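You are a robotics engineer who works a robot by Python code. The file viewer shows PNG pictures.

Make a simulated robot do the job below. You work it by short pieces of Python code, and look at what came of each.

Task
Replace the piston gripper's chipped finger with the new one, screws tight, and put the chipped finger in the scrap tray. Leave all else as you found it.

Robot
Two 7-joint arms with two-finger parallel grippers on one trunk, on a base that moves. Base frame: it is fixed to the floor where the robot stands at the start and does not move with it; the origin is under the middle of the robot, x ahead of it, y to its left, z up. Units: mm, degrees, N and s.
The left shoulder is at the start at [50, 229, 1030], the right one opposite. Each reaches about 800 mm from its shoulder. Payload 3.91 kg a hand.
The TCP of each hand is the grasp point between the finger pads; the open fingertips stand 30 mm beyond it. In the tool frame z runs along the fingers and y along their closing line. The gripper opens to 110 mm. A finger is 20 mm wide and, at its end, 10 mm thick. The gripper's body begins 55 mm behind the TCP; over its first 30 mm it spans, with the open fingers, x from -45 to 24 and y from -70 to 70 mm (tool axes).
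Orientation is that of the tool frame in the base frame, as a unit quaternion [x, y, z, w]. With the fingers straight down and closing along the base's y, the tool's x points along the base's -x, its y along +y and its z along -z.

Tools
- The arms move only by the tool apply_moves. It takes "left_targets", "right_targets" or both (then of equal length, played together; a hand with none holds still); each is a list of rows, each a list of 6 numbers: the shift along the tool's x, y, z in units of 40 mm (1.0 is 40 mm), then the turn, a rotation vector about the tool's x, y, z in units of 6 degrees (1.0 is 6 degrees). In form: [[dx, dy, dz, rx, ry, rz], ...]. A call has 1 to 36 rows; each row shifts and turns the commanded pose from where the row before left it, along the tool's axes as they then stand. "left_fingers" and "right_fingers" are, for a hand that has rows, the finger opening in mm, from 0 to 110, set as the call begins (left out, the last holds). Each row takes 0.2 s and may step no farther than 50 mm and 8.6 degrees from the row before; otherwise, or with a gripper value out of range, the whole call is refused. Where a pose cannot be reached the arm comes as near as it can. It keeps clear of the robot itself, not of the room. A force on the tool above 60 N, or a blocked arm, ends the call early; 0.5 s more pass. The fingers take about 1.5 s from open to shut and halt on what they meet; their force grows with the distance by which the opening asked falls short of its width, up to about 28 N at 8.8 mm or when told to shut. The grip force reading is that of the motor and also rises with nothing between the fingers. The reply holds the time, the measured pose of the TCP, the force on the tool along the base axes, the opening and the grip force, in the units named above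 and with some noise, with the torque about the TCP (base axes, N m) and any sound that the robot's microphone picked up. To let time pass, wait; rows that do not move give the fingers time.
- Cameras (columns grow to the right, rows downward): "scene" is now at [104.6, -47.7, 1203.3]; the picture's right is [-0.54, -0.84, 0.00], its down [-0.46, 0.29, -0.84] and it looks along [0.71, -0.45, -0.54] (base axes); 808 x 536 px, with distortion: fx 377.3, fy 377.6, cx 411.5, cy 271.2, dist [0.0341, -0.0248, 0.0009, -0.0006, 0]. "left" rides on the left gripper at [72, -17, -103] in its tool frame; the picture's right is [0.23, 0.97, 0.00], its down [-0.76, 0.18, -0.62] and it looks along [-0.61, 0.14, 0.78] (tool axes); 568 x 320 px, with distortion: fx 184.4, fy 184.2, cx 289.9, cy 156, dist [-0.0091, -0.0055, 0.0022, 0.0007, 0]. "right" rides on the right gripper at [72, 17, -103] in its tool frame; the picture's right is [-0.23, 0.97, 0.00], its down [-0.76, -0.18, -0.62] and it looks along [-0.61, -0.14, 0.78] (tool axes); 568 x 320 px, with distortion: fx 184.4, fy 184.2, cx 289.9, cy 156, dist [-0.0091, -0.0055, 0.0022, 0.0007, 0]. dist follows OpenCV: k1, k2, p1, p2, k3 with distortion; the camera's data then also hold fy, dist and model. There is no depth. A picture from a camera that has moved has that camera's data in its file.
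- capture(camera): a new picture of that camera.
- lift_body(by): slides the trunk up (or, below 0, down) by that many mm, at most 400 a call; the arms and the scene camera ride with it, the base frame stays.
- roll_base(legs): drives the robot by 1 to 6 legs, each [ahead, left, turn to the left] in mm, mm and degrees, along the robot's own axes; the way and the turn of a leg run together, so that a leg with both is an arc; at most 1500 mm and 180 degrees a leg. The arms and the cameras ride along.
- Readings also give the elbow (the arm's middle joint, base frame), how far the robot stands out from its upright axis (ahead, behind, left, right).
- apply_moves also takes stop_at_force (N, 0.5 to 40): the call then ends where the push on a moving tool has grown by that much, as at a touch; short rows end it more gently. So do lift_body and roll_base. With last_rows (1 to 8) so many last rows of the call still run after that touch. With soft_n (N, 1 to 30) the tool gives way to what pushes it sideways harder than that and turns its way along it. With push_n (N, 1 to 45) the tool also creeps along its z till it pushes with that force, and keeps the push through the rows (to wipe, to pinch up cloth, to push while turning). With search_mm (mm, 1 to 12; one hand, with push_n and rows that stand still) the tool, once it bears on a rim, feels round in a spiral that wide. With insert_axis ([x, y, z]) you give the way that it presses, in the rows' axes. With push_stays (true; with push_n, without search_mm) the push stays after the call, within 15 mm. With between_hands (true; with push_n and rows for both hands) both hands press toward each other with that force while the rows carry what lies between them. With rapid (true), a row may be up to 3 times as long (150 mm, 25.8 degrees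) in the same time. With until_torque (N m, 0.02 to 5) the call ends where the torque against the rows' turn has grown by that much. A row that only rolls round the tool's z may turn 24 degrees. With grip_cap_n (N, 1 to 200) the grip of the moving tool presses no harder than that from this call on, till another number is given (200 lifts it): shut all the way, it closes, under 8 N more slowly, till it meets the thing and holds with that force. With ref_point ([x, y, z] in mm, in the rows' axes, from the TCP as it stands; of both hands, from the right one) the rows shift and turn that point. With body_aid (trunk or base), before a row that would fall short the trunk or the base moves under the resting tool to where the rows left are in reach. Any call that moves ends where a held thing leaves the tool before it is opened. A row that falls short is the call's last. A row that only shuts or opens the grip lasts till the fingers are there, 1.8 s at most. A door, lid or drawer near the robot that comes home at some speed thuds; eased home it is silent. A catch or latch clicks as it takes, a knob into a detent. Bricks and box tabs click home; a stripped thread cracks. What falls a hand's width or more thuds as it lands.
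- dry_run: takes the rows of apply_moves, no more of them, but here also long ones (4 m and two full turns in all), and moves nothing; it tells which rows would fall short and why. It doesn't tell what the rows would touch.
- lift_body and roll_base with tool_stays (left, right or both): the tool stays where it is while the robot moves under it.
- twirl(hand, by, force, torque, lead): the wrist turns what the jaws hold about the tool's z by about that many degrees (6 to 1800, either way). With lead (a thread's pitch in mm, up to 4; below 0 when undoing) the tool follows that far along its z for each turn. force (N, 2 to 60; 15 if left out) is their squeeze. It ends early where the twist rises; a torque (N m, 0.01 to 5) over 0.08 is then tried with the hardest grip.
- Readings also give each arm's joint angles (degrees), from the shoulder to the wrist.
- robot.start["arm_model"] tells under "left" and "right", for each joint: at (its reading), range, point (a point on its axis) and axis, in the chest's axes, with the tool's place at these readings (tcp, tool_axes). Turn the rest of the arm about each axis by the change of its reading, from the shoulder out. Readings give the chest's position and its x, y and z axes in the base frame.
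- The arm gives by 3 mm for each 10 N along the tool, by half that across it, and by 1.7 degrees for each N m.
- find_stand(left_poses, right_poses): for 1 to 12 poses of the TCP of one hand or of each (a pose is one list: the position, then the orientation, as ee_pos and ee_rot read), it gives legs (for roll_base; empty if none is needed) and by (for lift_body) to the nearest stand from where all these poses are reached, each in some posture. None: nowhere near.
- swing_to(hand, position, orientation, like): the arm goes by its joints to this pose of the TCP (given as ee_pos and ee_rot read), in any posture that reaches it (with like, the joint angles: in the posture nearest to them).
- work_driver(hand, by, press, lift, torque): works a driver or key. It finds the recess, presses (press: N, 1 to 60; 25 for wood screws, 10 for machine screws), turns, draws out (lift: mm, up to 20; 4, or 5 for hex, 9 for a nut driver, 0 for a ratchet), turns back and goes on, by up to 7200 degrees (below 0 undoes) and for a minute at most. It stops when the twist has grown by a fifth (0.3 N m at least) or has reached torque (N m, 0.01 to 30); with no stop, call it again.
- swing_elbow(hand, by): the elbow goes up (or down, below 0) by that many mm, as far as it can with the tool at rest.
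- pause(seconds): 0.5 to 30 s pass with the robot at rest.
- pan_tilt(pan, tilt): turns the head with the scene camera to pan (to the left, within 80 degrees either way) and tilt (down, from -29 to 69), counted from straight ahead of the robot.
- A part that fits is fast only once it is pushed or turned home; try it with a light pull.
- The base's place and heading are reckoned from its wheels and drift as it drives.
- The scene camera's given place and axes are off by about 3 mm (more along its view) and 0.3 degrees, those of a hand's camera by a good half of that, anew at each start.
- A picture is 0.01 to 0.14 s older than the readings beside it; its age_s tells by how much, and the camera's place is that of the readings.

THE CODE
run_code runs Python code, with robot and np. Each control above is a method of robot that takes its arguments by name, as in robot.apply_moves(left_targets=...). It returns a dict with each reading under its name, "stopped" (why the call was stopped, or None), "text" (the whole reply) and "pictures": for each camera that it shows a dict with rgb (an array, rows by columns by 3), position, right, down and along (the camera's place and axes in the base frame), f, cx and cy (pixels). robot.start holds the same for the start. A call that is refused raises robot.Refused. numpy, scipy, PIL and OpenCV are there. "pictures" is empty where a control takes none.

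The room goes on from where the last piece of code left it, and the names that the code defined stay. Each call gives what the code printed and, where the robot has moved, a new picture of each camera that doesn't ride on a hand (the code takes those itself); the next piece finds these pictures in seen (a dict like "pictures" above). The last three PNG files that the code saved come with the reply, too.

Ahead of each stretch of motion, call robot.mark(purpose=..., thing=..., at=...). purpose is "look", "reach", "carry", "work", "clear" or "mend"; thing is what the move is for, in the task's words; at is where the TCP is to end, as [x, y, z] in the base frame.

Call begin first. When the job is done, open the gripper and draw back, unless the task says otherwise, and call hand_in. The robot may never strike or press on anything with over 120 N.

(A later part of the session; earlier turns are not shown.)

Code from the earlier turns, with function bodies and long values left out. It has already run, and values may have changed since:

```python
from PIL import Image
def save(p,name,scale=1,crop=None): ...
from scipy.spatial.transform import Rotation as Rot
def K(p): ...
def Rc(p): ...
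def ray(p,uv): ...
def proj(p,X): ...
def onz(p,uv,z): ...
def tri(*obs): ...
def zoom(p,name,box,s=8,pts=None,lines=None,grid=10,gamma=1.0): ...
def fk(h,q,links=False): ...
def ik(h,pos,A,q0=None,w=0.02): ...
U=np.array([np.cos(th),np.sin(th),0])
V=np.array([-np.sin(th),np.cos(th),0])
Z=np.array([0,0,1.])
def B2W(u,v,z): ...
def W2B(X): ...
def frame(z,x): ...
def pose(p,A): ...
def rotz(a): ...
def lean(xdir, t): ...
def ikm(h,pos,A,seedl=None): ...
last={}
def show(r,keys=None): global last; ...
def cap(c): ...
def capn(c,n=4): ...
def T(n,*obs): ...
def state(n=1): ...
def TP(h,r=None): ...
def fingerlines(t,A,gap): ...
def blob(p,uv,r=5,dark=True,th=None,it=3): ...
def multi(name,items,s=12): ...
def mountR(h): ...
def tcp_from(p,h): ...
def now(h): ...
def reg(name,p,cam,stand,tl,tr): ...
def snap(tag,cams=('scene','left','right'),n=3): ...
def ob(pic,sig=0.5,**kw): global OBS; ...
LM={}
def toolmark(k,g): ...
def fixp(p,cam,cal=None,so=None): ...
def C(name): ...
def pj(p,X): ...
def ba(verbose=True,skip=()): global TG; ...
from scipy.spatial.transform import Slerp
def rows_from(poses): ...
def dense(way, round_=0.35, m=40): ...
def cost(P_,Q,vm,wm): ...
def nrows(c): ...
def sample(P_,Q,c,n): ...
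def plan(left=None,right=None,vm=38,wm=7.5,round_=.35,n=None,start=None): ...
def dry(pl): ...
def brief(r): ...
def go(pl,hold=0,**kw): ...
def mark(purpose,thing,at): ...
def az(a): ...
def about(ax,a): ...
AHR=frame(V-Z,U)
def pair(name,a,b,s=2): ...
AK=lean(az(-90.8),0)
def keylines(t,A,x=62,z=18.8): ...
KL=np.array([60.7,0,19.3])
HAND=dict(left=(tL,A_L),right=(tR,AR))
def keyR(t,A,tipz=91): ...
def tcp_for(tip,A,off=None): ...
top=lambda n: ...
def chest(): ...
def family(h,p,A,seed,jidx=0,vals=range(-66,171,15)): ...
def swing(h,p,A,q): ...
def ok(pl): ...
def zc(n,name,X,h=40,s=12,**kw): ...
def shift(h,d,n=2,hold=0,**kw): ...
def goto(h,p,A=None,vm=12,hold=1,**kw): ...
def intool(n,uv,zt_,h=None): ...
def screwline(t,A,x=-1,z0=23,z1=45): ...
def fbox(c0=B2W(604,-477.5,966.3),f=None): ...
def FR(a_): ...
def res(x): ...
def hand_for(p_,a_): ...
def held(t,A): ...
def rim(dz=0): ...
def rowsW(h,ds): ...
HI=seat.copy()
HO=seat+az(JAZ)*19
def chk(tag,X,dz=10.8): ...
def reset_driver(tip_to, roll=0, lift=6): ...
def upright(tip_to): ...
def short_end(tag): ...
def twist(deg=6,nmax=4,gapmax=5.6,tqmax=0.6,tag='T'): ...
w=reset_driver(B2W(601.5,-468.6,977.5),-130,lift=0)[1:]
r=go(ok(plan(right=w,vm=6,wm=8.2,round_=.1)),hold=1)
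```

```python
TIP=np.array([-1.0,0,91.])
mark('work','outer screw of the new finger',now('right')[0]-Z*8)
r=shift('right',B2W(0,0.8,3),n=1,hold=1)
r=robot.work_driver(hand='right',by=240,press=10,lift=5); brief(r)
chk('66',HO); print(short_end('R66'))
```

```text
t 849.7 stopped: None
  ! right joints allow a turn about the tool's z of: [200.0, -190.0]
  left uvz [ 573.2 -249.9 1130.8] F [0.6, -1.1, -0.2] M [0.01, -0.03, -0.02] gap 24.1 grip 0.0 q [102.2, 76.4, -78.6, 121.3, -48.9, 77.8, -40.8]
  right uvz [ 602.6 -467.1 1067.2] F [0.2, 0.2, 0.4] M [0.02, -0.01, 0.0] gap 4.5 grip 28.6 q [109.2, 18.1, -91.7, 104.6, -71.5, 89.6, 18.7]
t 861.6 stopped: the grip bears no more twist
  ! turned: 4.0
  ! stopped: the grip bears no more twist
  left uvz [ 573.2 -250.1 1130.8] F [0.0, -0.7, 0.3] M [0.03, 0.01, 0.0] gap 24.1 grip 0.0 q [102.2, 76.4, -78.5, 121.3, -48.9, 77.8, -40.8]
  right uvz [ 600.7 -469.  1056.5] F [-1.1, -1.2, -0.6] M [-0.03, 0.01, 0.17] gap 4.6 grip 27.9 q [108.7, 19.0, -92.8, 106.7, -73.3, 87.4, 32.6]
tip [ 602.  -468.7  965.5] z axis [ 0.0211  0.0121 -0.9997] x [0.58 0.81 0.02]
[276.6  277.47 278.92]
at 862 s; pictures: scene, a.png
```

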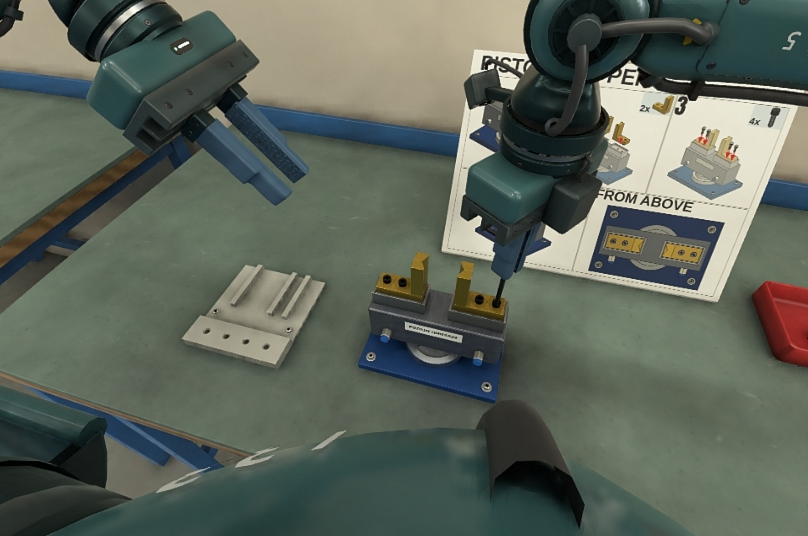

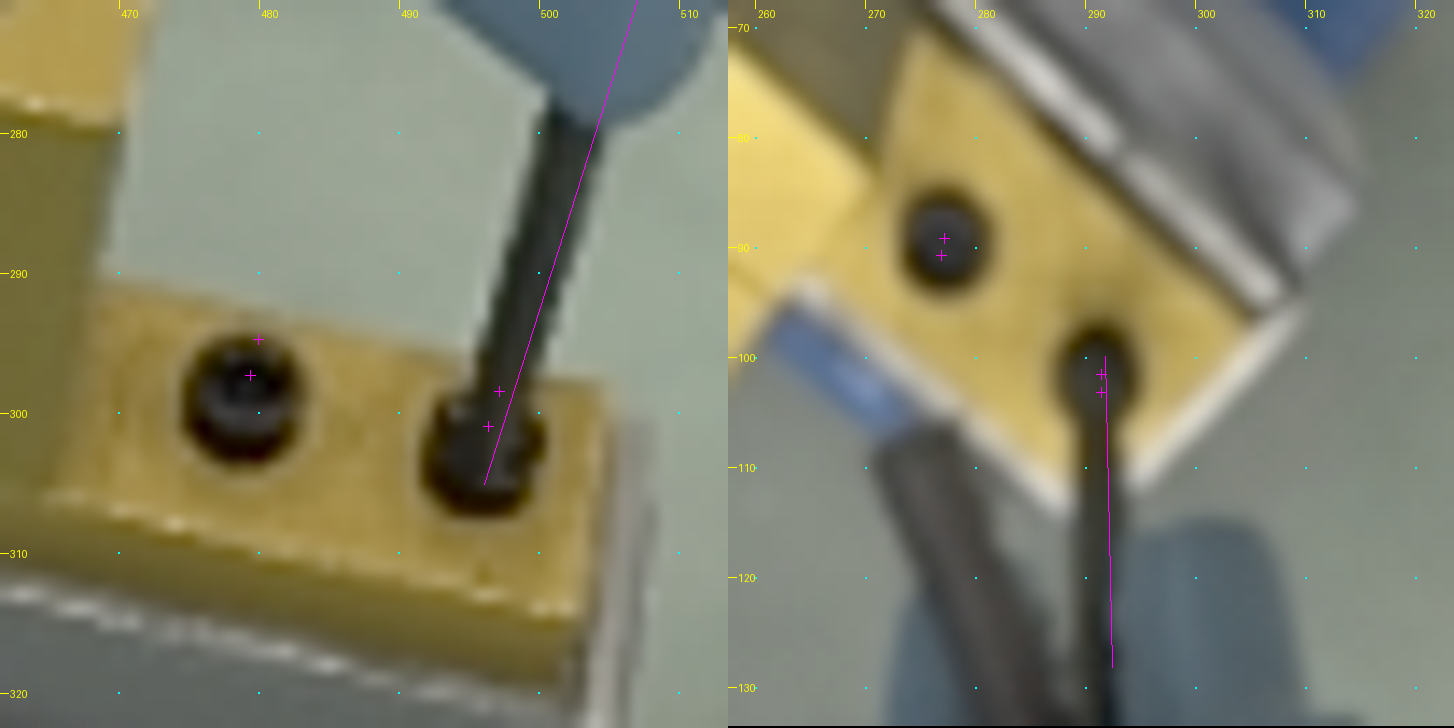

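```python
A_s=now('right')[1]
r=twist(7,3,gapmax=5.4)
print(last['right_joint angles'])
```

```text
roll [-0.2  0.   6.8] M [-0.08, -0.12, 0.3] F [-1.1, -1.8, -0.6] gap 5.5 [270.29 272.25 274.17] z 1056.8 []
[109.2, 19.0, -93.4, 106.7, -73.2, 86.9, 39.3]
at 863 s; pictures: scene
```

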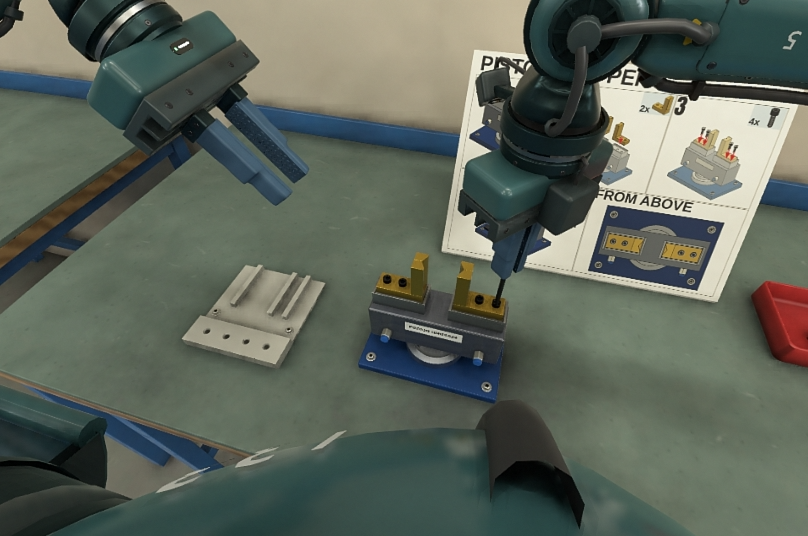

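```python
def relax(deg):
    tR,AR=now('right'); tip=tR+AR@TIP; A0=frame(-Z,AR[:,0])@rotz(-deg)
    A0=Slerp([0,1],Rot.from_matrix([AR@rotz(-deg),A0]))(0.6).as_matrix()
    return go(plan(right=[(tcp_for(tip,A0),A0)],vm=4,wm=6),hold=2)
mark('clear','outer screw of the new finger',now('right')[0]+Z*14)
r=relax(13.5)
if abs(r['right_ft_torque'][2])<0.07 and np.hypot(*r['right_force'][:2])<2.5:
    r=shift('right',Z*13,n=5,stop_at_force=12)
chk('67',HO); print(short_end('R67'))
```

```text
t 864.1 stopped: None
  ! right joints allow a turn about the tool's z of: [190.0, -200.0]
  left uvz [ 573.2 -249.9 1130.8] F [0.4, 0.4, -0.8] M [0.0, 0.03, -0.01] gap 24.1 grip 0.1 q [102.2, 76.4, -78.6, 121.3, -48.9, 77.8, -40.8]
  right uvz [ 602.  -467.7 1056.9] F [-0.7, -0.1, -0.2] M [-0.02, 0.05, 0.02] gap 4.5 grip 27.8 q [107.8, 18.5, -92.1, 105.7, -73.2, 88.6, 26.4]
t 865.4 stopped: None
  ! right joints allow a turn about the tool's z of: [190.0, -200.0]
  left uvz [ 573.2 -249.9 1130.8] F [0.1, -0.3, 1.0] M [0.01, 0.0, -0.02] gap 24.1 grip 0.2 q [102.2, 76.4, -78.6, 121.3, -48.9, 77.8, -40.8]
  right uvz [ 601.  -467.6 1069.7] F [-0.8, 0.4, -0.8] M [-0.01, -0.02, 0.01] gap 4.5 grip 28.0 q [108.9, 18.4, -91.0, 104.9, -71.8, 89.9, 26.2]
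tip [ 601.2 -468.3  978.7] z axis [ 0.0072  0.0014 -1.    ] x [0.5  0.87 0.  ]
[279.92 280.69 281.42]
at 865 s; pictures: scene, a.png
```

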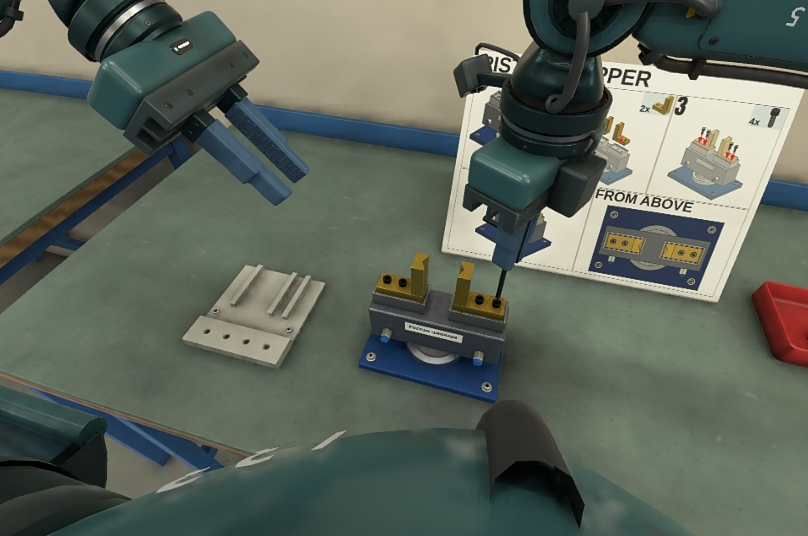

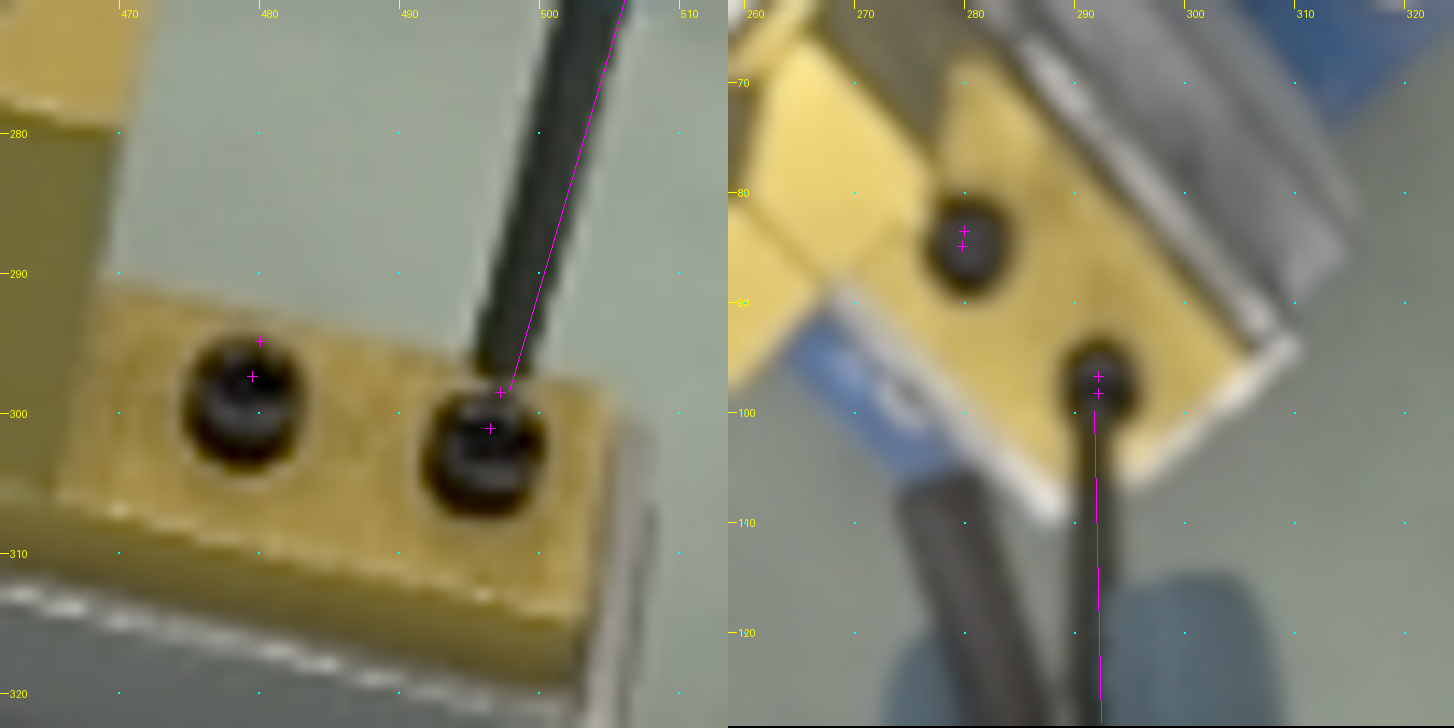

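```python
tR,AR=now('right'); A2=frame(-Z,AR[:,0])@rotz(-8)
tgt=B2W(601.6,-449.4,977)
mark('mend','inner screw of the new finger',tcp_for(tgt,A2)-Z*10)
r=go(ok(plan(right=[(tcp_for(tgt,A2),A2)],vm=8)),hold=1)
tR,AR=now('right'); e=W2B(tgt-(tR+AR@TIP)); print(e)
if np.hypot(*e[:2])>1.3: r=shift('right',B2W(*(e*.7)),n=1,hold=1)
r=robot.work_driver(hand='right',by=240,press=10,lift=5); brief(r)
chk('68',HI); print(short_end('R68'))
```

```text
t 866.7 stopped: None
  ! right joints allow a turn about the tool's z of: [200.0, -190.0]
  left uvz [ 573.2 -249.9 1130.7] F [0.2, 0.6, 0.4] M [0.01, 0.03, -0.02] gap 24.1 grip 0.0 q [102.2, 76.4, -78.6, 121.3, -48.9, 77.8, -40.8]
  right uvz [ 605.1 -449.9 1067.6] F [0.1, 0.4, -0.5] M [0.01, 0.0, -0.02] gap 4.5 grip 27.7 q [107.8, 15.1, -90.3, 101.9, -72.2, 90.4, 18.6]
[-2.9727793   1.02163536  0.36715502]
t 867.4 stopped: None
  ! right joints allow a turn about the tool's z of: [200.0, -190.0]
  left uvz [ 573.1 -249.9 1130.8] F [0.2, -0.1, 0.1] M [-0.02, 0.01, -0.04] gap 24.1 grip 0.0 q [102.2, 76.4, -78.6, 121.3, -48.9, 77.8, -40.8]
  right uvz [ 601.1 -447.4 1069.4] F [0.4, 1.1, 0.5] M [-0.02, -0.02, 0.0] gap 4.5 grip 27.9 q [107.9, 15.0, -90.2, 102.1, -72.1, 90.4, 19.0]
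t 879.4 stopped: the grip bears no more twist
  ! turned: 4.0
  ! stopped: the grip bears no more twist
  left uvz [ 573.1 -249.9 1130.9] F [0.0, 0.7, -0.2] M [-0.03, 0.01, 0.03] gap 24.1 grip 0.0 q [102.2, 76.4, -78.5, 121.3, -48.9, 77.8, -40.8]
  right uvz [ 603.1 -449.8 1056.3] F [-0.2, -1.0, 0.1] M [0.0, -0.09, 0.14] gap 5.0 grip 28.3 q [107.7, 15.6, -91.8, 104.1, -74.0, 87.8, 35.7]
tip [ 604.4 -449.3  965.3] z axis [ 0.0205  0.0141 -0.9997] x [0.61 0.79 0.02]
[276.47 277.64 278.57]
at 879 s; pictures: scene, a.png
```

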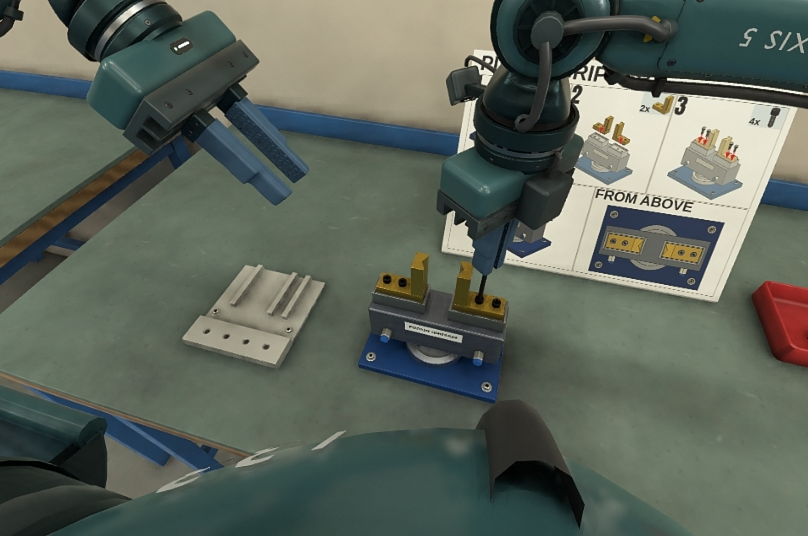

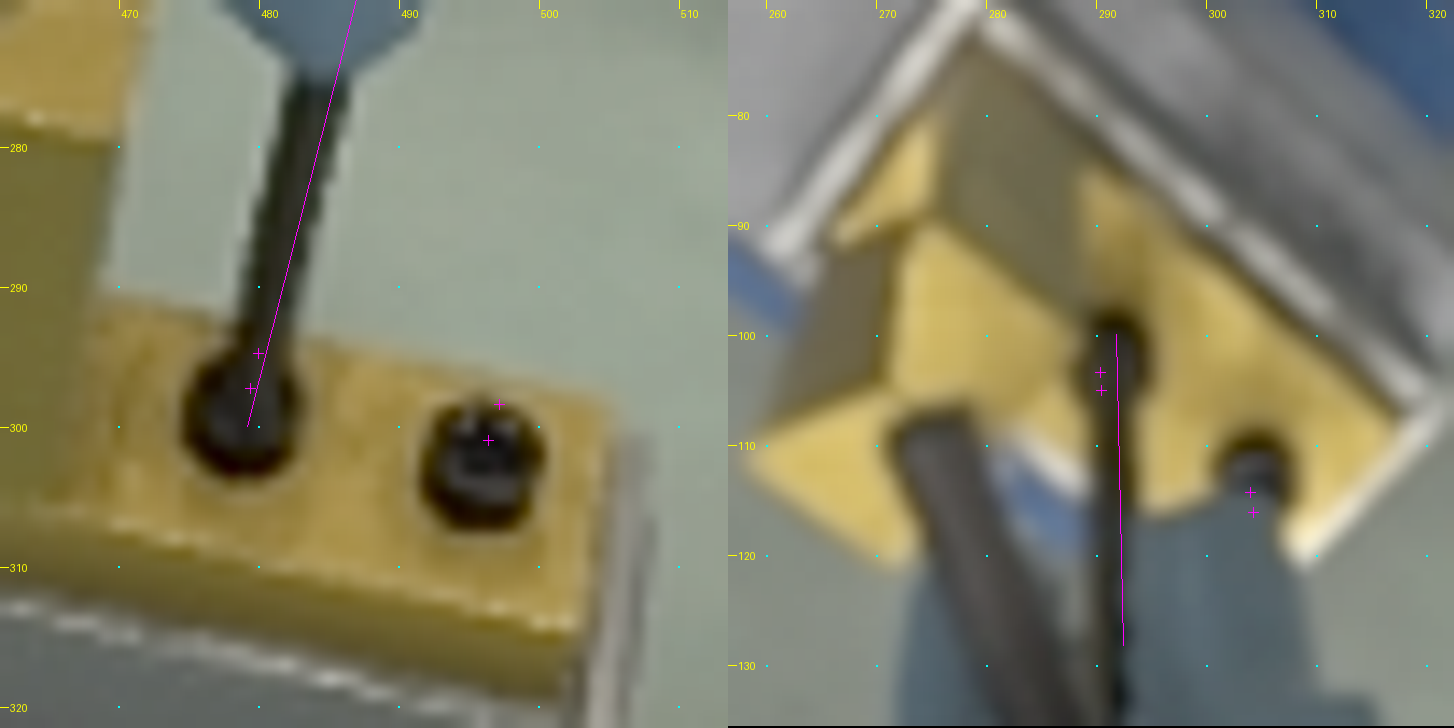

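```python
A_s=now('right')[1]
r=twist(7,2,gapmax=5.4)
tw=np.degrees(Rot.from_matrix(A_s.T@now('right')[1]).as_rotvec())[2]
mark('clear','inner screw of the new finger',now('right')[0]+Z*14)
r=relax(6.5+tw if tw<9 else 14)
if abs(r['right_ft_torque'][2])<0.08 and np.hypot(*r['right_force'][:2])<2.5:
    r=shift('right',Z*14,n=5,stop_at_force=12)
chk('69',HI); print(short_end('R69'))
```

```text
roll [-0.1 -0.1  7.2] M [-0.03, -0.17, 0.28] F [-1.2, -2.6, 2.2] gap 5.5 [271.24 272.73 274.36] z 1057.5 []
t 881.8 stopped: None
  ! right joints allow a turn about the tool's z of: [190.0, -200.0]
  left uvz [ 572.9 -249.9 1130.9] F [0.1, 0.6, 0.5] M [0.03, 0.03, 0.02] gap 24.1 grip 0.2 q [102.2, 76.4, -78.6, 121.3, -48.9, 77.8, -40.8]
  right uvz [ 603.2 -448.6 1057.9] F [-2.4, -0.8, 0.5] M [-0.08, 0.19, -0.01] gap 4.4 grip 27.6 q [106.8, 15.0, -91.2, 102.6, -73.8, 89.1, 29.0]
tip [ 603.2 -448.7  966.9] z axis [ 0.0058  0.0079 -1.    ] x [0.53 0.85 0.01]
[279.73 280.64 281.44]
at 882 s; pictures: scene, a.png
```

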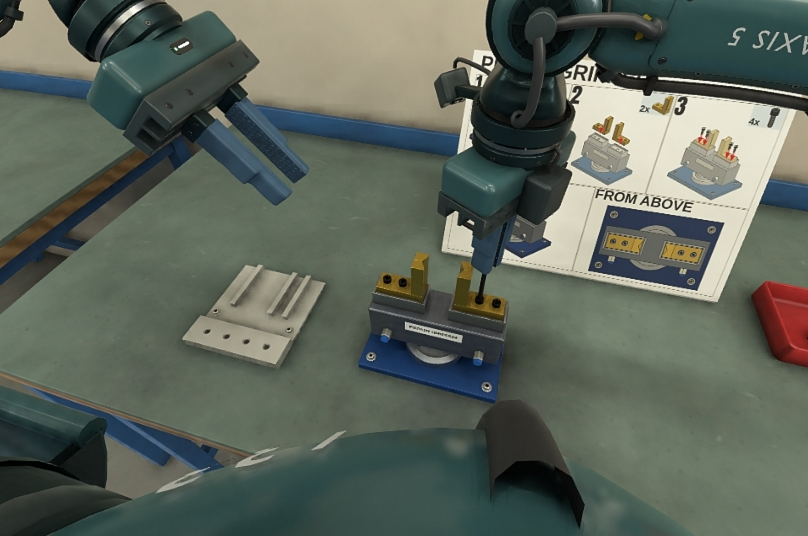

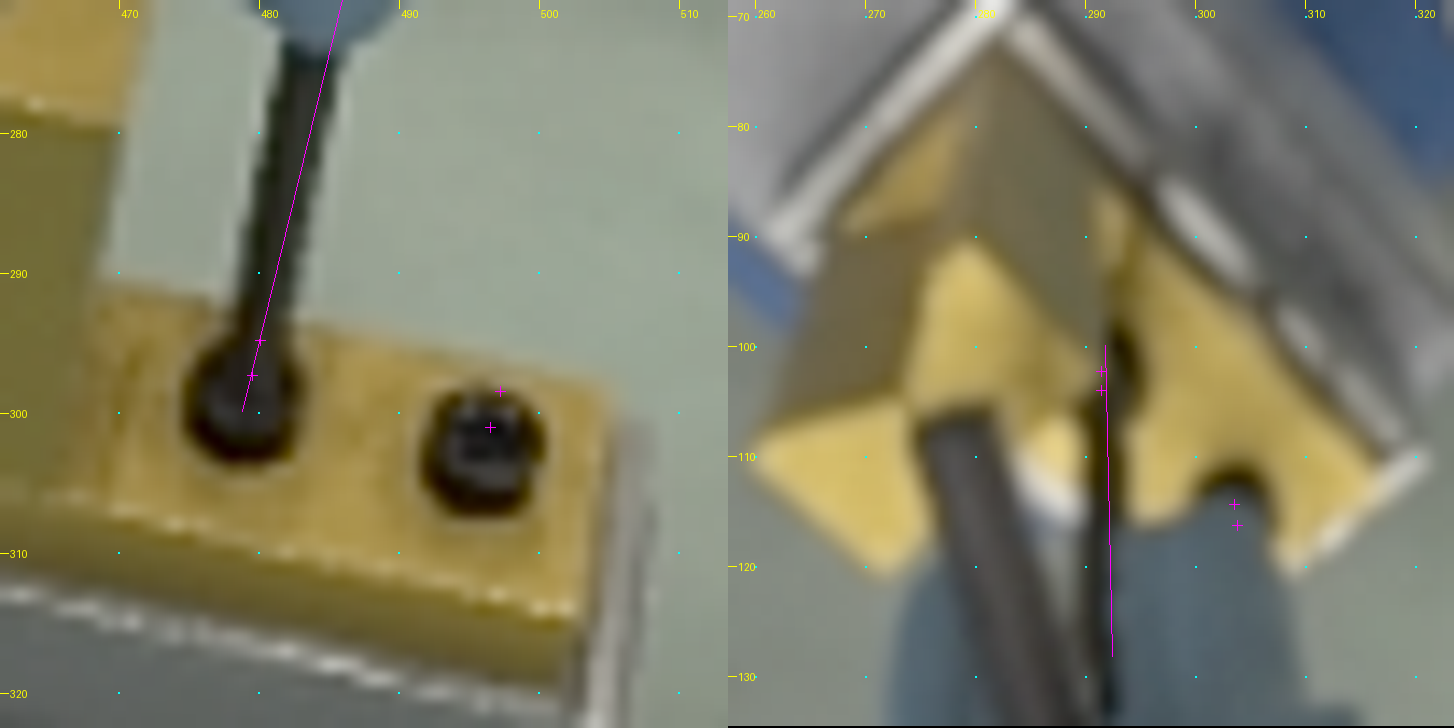

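```python
r=go(rowsW('right',[np.array([-0.8,-0.3,0.5])]+[Z*3]*5),stop_at_force=12)
chk('70',HI); print(short_end('R70'))
```

```text
t 883.5 stopped: None
  ! right joints allow a turn about the tool's z of: [190.0, -200.0]
  left uvz [ 573.1 -249.9 1130.8] F [0.1, 0.2, -0.4] M [-0.02, -0.01, -0.02] gap 24.1 grip 0.1 q [102.2, 76.4, -78.6, 121.3, -48.9, 77.8, -40.8]
  right uvz [ 602.6 -450.3 1072.7] F [0.4, 0.3, -0.4] M [-0.02, -0.01, -0.02] gap 4.4 grip 28.3 q [108.3, 15.3, -89.9, 102.6, -72.5, 90.4, 29.0]
tip [ 603.2 -450.3  981.7] z axis [ 0.0121  0.0089 -0.9999] x [0.53 0.85 0.01]
[280.4  281.06 282.03]
at 884 s; pictures: scene, a.png
```

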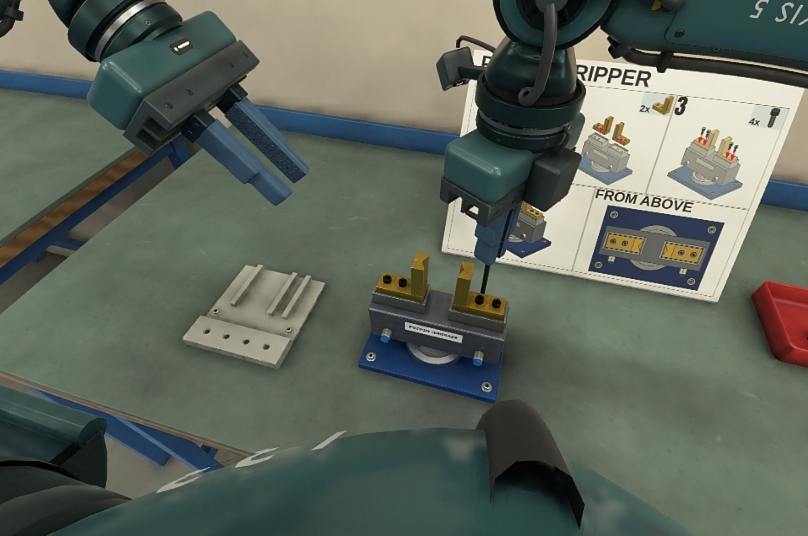

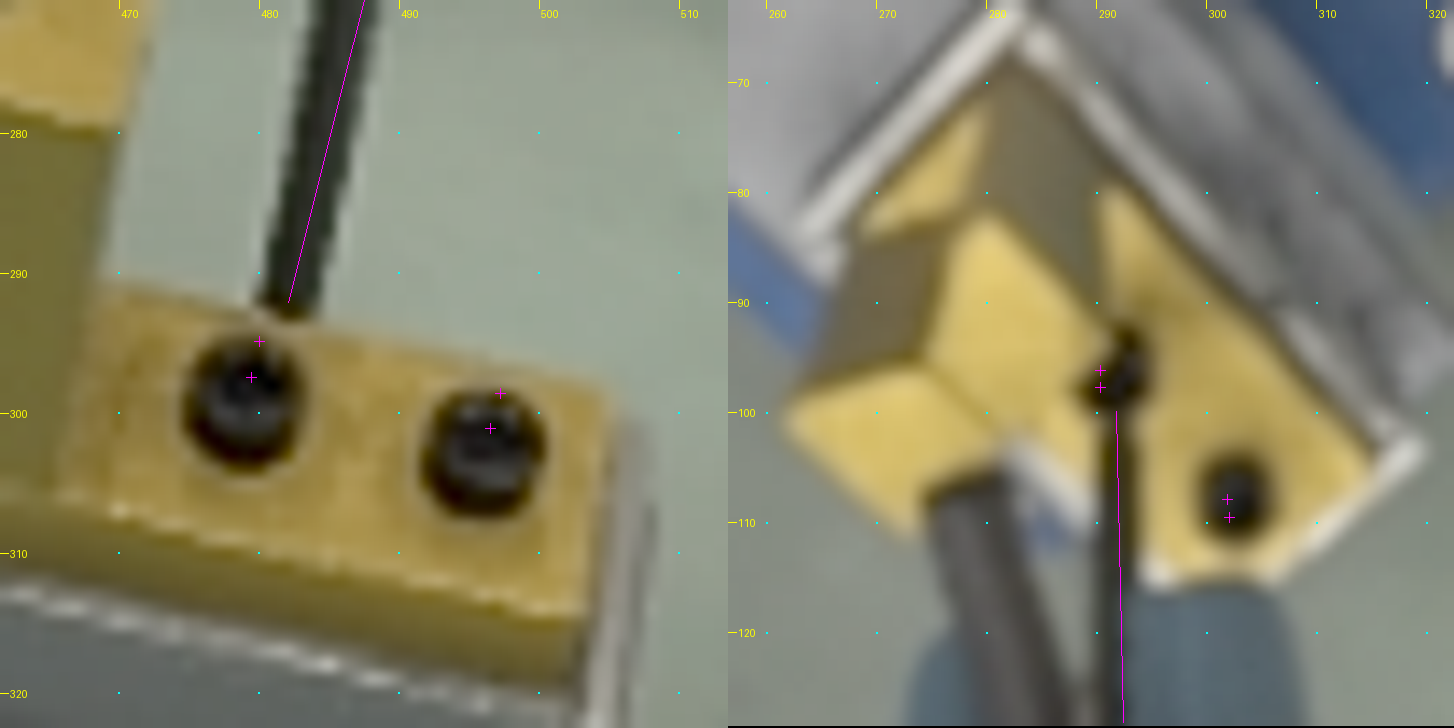

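```python
import inspect
print(HAND)
print(KL,TIP)
print({k:(np.round(v,1) if hasattr(v,'__len__') else v) for k,v in LM.items()})
for h in ['left','right']:
    t,A=now(h); print(h,W2B(t),np.round(A,3))
```

```text
{'left': (array([ 655.86515905, -167.24249017, 1110.43016856]), array([[ 0.2472201 , -0.93722257,  0.24595951],
       [-0.66059749, -0.34872672, -0.66483129],
       [ 0.70886754,  0.00187942, -0.70533913]])), 'right': (array([ 677.07475677, -219.9752948 , 1136.56624973]), array([[ 0.93786746,  0.24116751, -0.24948518],
       [ 0.3469362 , -0.66481632,  0.66155464],
       [-0.00631633, -0.70700601, -0.70717933]]))}
[60.7  0.  19.3] [-1.  0. 91.]
{'boltL': array([ 636.7, -114. ,  861.8]), 'boltR': array([ 686.7, -257.7,  861. ]), 'dot': array([ 702.3, -198.1,  976.6]), 'g_in': array([ 690.4, -128.4,  970.3]), 'g_out': array([ 684. , -110.4,  970.4]), 'h1': array([539. ,  94.2, 862.8]), 'h2': array([549. ,  65.9, 862.5]), 'h3': array([558.9,  37.8, 862.3]), 'h4': array([568.4,   9.2, 863. ]), 'rc1': array([512.2, 111.2, 863.7]), 'rc2': array([558.1, -20.9, 863.1]), 'rp1': array([653.6, 160.2, 854. ]), 'rp2': array([699.9,  28.8, 853.7]), 's_in': array([ 720.2, -213.1,  969.6]), 's_out': array([ 726.5, -231.1,  969.4]), 'short': array([670.7,  45.5, 866.7]), 'tip': array([608.8, 121.2, 866.4]), 'cl1': array([ 705. , -203.8,  997.6]), 'ct1': array([ 717.1, -199.9, 1010.8]), 'ct2': array([ 726.9, -197. , 1013.1]), 'fo1': array([ 718.7, -243.9,  966.1]), 'fo2': array([ 740.3, -236.4,  966.7]), 'gt1': array([ 691.1, -139.5, 1001.9]), 'gt3': array([ 710.3, -149.8, 1012.5]), 'ji1': array([ 695.6, -189.6,  959.2]), 'jo1': array([ 716.3, -248.4,  958. ]), 'n_cL': array([850.2, 136.4, 860.7]), 'n_cR': array([872.5, 127.6, 860.4]), 'n_in': array([873.5, 159.1, 860.7]),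 'n_out': array([865.6, 141.2, 861.1]), 't_in': array([ 720.5, -213.1,  954.7]), 't_out': array([ 726.7, -231. ,  954.4])}
left [ 573.14789909 -249.94989198 1130.78068587] [[ 0.263 -0.939  0.224]
 [-0.724 -0.345 -0.597]
 [ 0.637 -0.005 -0.771]]
right [ 602.62999474 -450.27734309 1072.70957941] [[ 0.2    0.98   0.008]
 [ 0.98  -0.2    0.013]
 [ 0.014  0.006 -1.   ]]
at 884 s; pictures: none, as the robot has not moved
```

```python
snap('ret0')
save(C('Sret0'),'a.png',1.6)
pair('b.png',C('Lret0'),C('Rret0'))
print(W2B(LM['tip']),W2B(LM['short']))
for k in ['h1','h2','h3','h4','rc1','rc2','rp1','rp2']: print(k,W2B(LM[k]))
print(np.round(U,3),np.round(V,3))
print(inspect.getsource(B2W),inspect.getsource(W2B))
print(np.round(AK,3)); print(np.round(AHR,3))
for h in HAND: print(h,W2B(HAND[h][0]))
```

```text
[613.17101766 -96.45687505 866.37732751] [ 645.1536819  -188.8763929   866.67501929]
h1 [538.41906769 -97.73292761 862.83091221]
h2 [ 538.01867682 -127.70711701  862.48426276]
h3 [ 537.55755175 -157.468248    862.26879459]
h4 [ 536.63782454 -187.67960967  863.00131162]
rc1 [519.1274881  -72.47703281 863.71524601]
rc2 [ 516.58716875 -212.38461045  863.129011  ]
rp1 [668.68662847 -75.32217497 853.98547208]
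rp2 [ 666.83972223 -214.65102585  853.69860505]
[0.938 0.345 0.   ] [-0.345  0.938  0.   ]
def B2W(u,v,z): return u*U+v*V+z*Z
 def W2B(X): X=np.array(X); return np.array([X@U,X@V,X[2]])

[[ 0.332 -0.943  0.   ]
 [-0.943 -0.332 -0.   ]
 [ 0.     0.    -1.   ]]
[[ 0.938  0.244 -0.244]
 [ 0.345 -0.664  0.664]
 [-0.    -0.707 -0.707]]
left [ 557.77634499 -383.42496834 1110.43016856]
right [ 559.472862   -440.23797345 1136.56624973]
at 884 s; pictures: a.png, b.png
```

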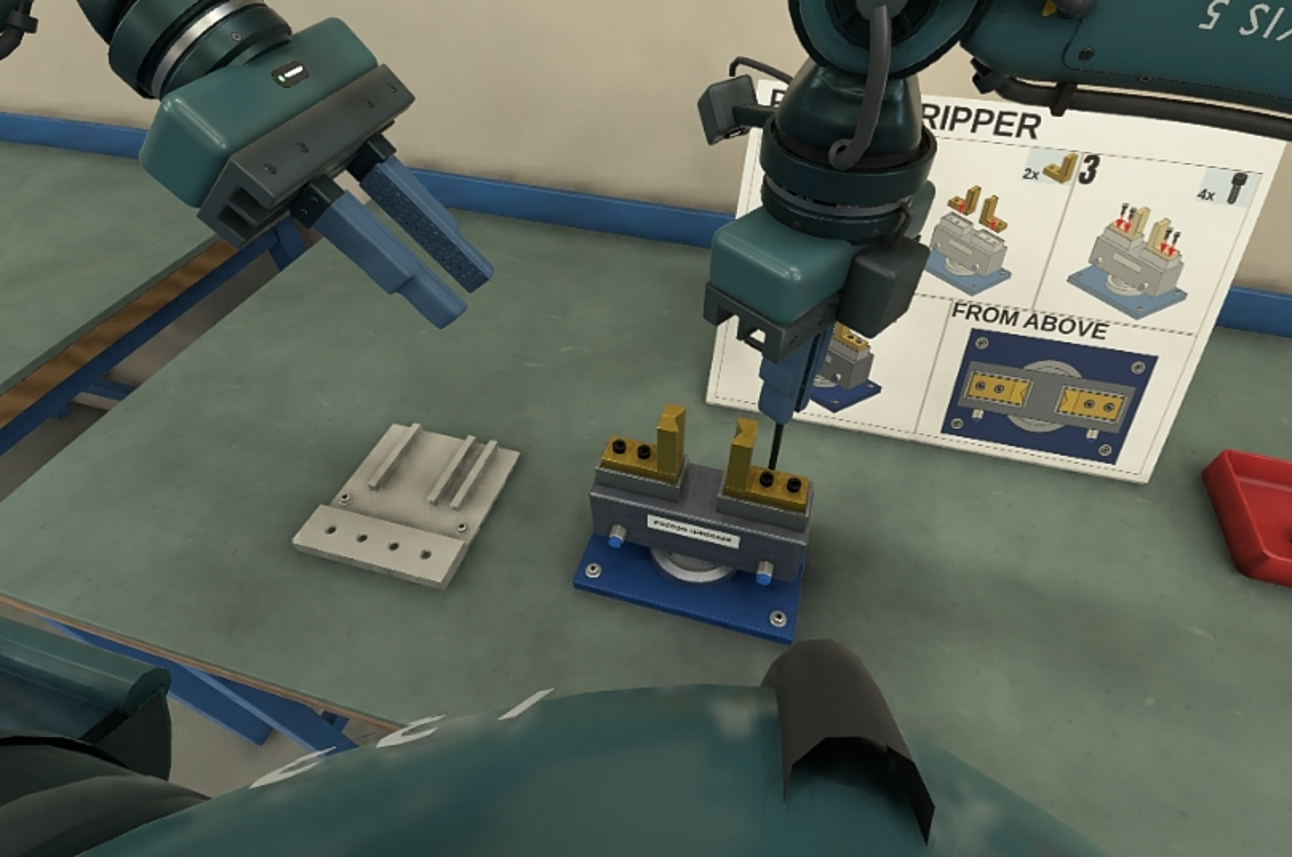

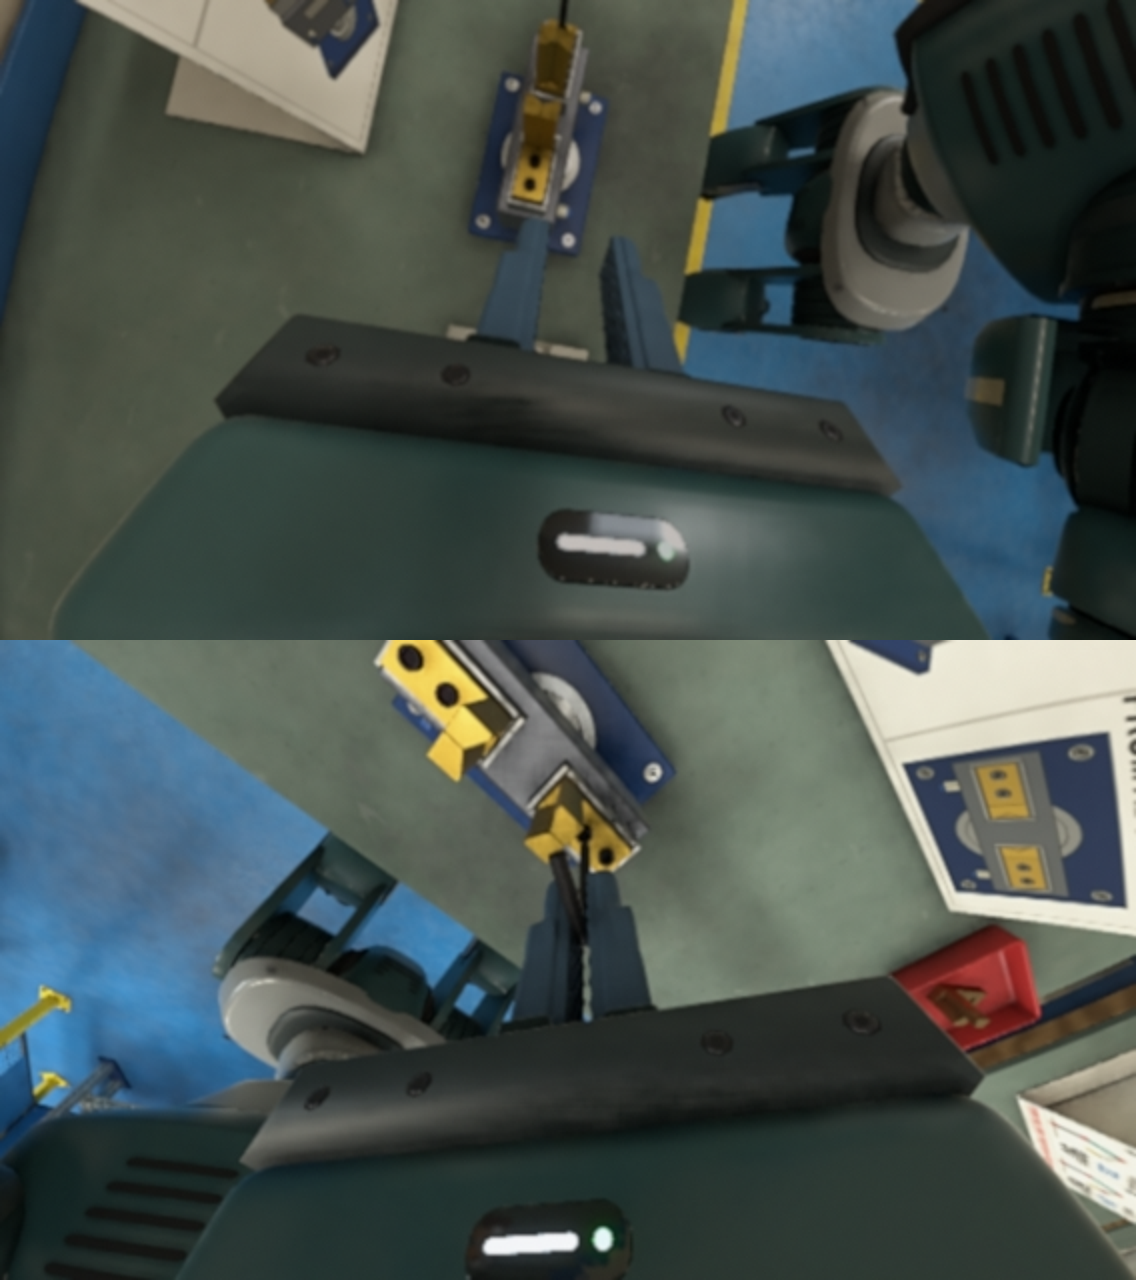

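```python
tR,AR=now('right'); tL,A_L=now('left')
AHL=lean(-V,45)
HR=B2W(578,-442,1137)
bend=HR+AHR@np.array([-1,0,-1.])
HL=bend-AHL@np.array([60.7,0,21.5])
preL=HL-45*AHL[:,2]
print(W2B(HL),W2B(preL))
A1=frame(-Z,az(45))
pl=plan(right=[(B2W(602,-453,1128),A1),(HR,AHR)],left=[(preL,AHL)],vm=22,wm=6)
print(len(pl['right_targets']))
print(robot.dry_run(**pl)['text'])
# clearance of the key tip along the way
from scipy.spatial.transform import Rotation as Rr
t,A=tR.copy(),AR.copy(); t2,A2=tL.copy(),A_L.copy()
for r,r2 in zip(pl['right_targets'],pl['left_targets']):
    t=t+A@(np.array(r[:3])*40); A=A@Rr.from_rotvec(np.radians(np.array(r[3:])*6)).as_matrix()
    t2=t2+A2@(np.array(r2[:3])*40); A2=A2@Rr.from_rotvec(np.radians(np.array(r2[3:])*6)).as_matrix()
    print(np.round(W2B(t)),np.round(W2B(t+A@TIP)),np.round(W2B(t2+30*A2[:,2])))
```

```text
[ 577.         -384.58292937 1109.98852096] [ 577.         -352.76312421 1141.80832611]
16
every row is in reach
[ 603. -450. 1077.] [ 603. -451.  986.] [ 573. -271. 1108.]
[ 602. -451. 1089.] [ 603. -451.  998.] [ 573. -275. 1108.]
[ 602. -452. 1109.] [ 602. -453. 1018.] [ 574. -283. 1109.]
[ 601. -452. 1121.] [ 599. -449. 1030.] [ 574. -290. 1110.]
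[ 599. -451. 1126.] [ 595. -443. 1035.] [ 574. -298. 1111.]
[ 597. -451. 1129.] [ 591. -436. 1039.] [ 575. -306. 1112.]
[ 595. -450. 1131.] [ 588. -429. 1042.] [ 575. -314. 1113.]
[ 593. -449. 1132.] [ 585. -422. 1045.] [ 575. -322. 1114.]
[ 590. -448. 1132.] [ 582. -415. 1048.] [ 575. -329. 1115.]
[ 588. -447. 1133.] [ 580. -407. 1051.] [ 576. -337. 1116.]
[ 586. -446. 1134.] [ 579. -401. 1055.] [ 576. -345. 1117.]
[ 584. -445. 1135.] [ 578. -394. 1059.] [ 576. -353. 1118.]
[ 582. -444. 1136.] [ 577. -388. 1064.] [ 577. -360. 1119.]
[ 580. -443. 1136.] [ 577. -382. 1069.] [ 577. -368. 1120.]
[ 578. -442. 1137.] [ 577. -379. 1072.] [ 577. -372. 1120.]
[ 578. -442. 1137.] [ 577. -378. 1073.] [ 577. -374. 1121.]
at 884 s; pictures: scene
```

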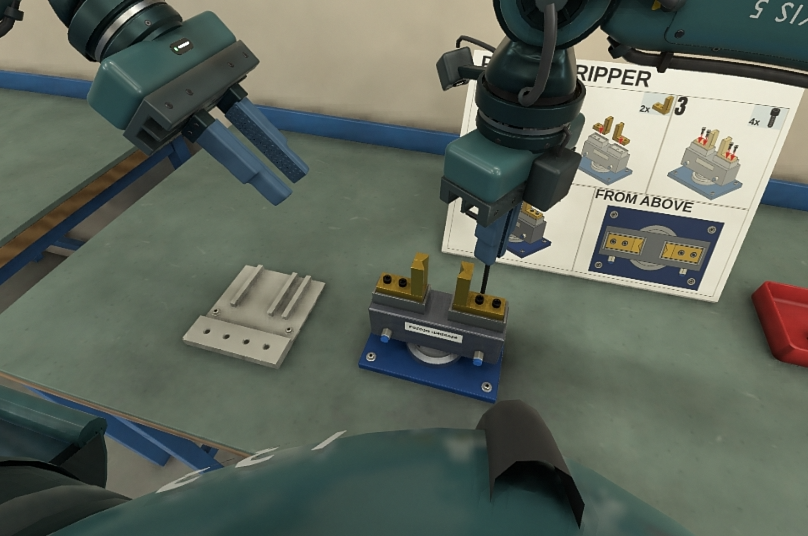

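```python
mark('carry','hex key, to the left hand and back to its rack',HR)
r=go(pl,hold=2,left_fingers=24)
snap('ret1')
save(C('Sret1'),'a.png',1.6)
pair('b.png',C('Lret1'),C('Rret1'))
for h in ['left','right']:
    t,A=now(h); print(h,W2B(t),np.round(A,3))
```

```text
t 887.3 stopped: None
  ! left joints allow a turn about the tool's z of: [150.0, -230.0]
  ! right joints allow a turn about the tool's z of: [170.0, -260.0]
  left uvz [ 578.  -353.1 1141.3] F [-0.8, -0.1, 0.6] M [0.03, 0.0, -0.04] gap 24.1 grip 0.2 q [102.5, 61.6, -78.9, 123.5, -52.6, 64.2, -27.0]
  right uvz [ 577.3 -441.  1136.4] F [-0.8, -0.2, -0.1] M [0.01, -0.02, 0.03] gap 4.4 grip 28.2 q [103.6, 38.8, -81.7, 119.8, -65.8, 54.4, 81.1]
left [ 578.03205585 -353.14721372 1141.32418014] [[ 0.246 -0.94   0.237]
 [-0.664 -0.341 -0.665]
 [ 0.706  0.006 -0.708]]
right [ 577.31314563 -441.00191289 1136.39872116] [[ 0.936  0.247 -0.251]
 [ 0.352 -0.662  0.662]
 [-0.002 -0.708 -0.706]]
at 887 s; pictures: scene, a.png, b.png
```

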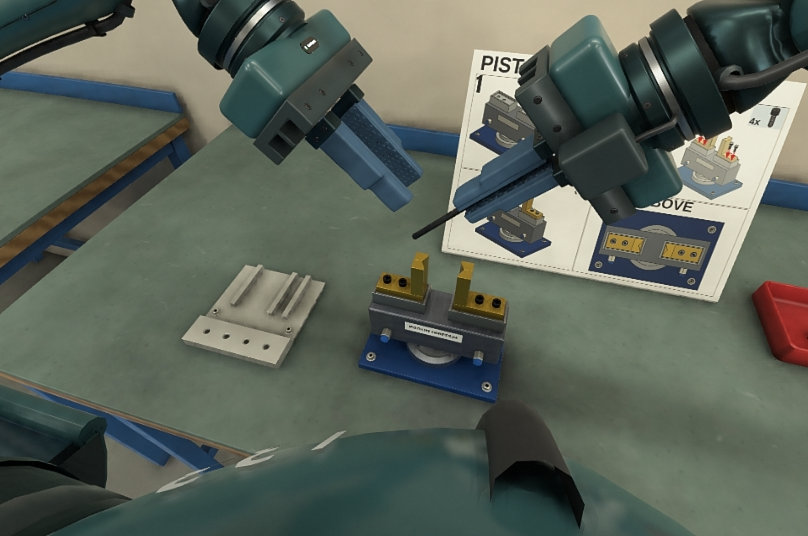

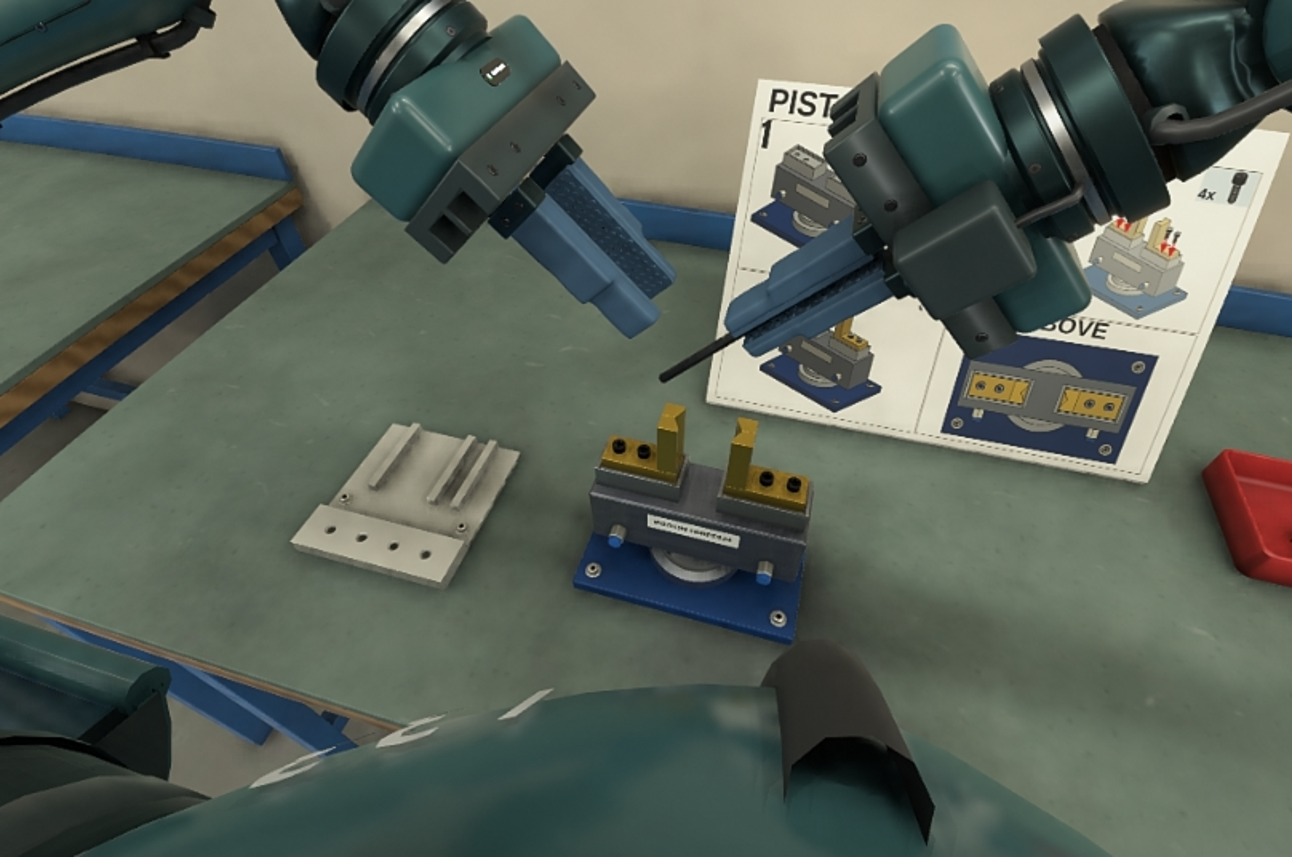

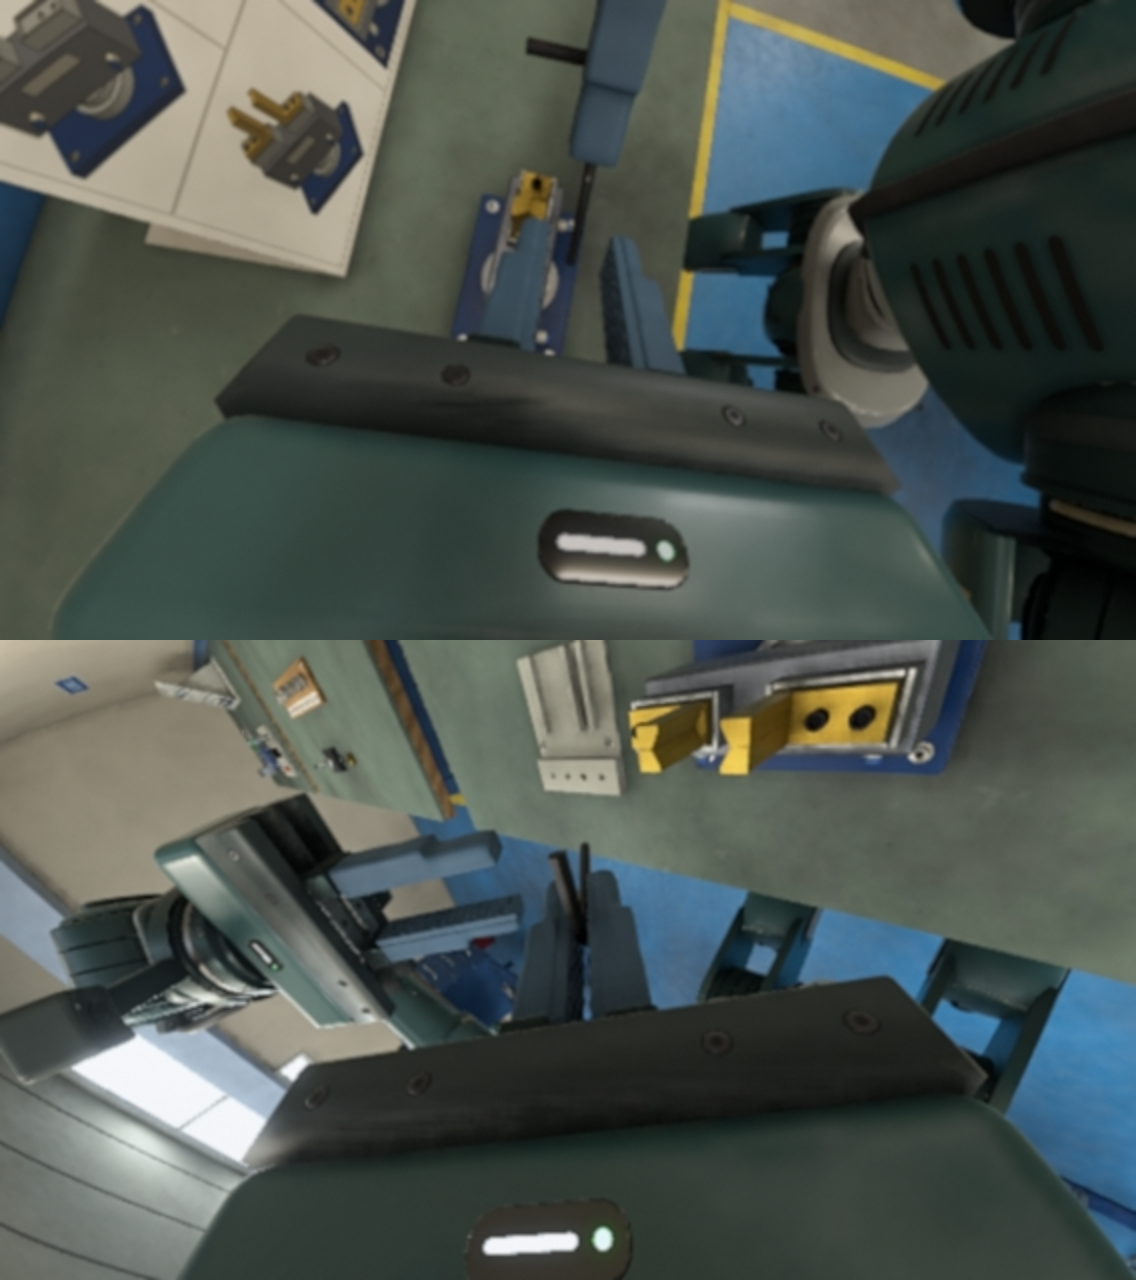

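```python
tR,AR=now('right'); tL,A_L=now('left')
kl=[[tR+AR@np.array(v) for v in [(-1,0,91),(-1,0,-1),(31,0,-1)]]]
a=zoom(C('Lret1'),None,(240,0,340,150),7,lines=kl+fingerlines(tL,A_L,24.1),gamma=.7)
b=zoom(C('Sret1'),None,(370,160,500,260),7,lines=kl+fingerlines(tL,A_L,24.1),gamma=.7)
im=Image.new('RGB',(a.width+b.width,max(a.height,b.height))); im.paste(a,(0,0)); im.paste(b,(a.width,0)); im.save('a.png')
for p in kl[0]: print(np.round(A_L.T@(p-tL),1))
```

```text
[-32.3   1.8  65.5]
[59.7  1.3 65.6]
[ 59.6 -30.7  65.2]
at 887 s; pictures: a.png
```

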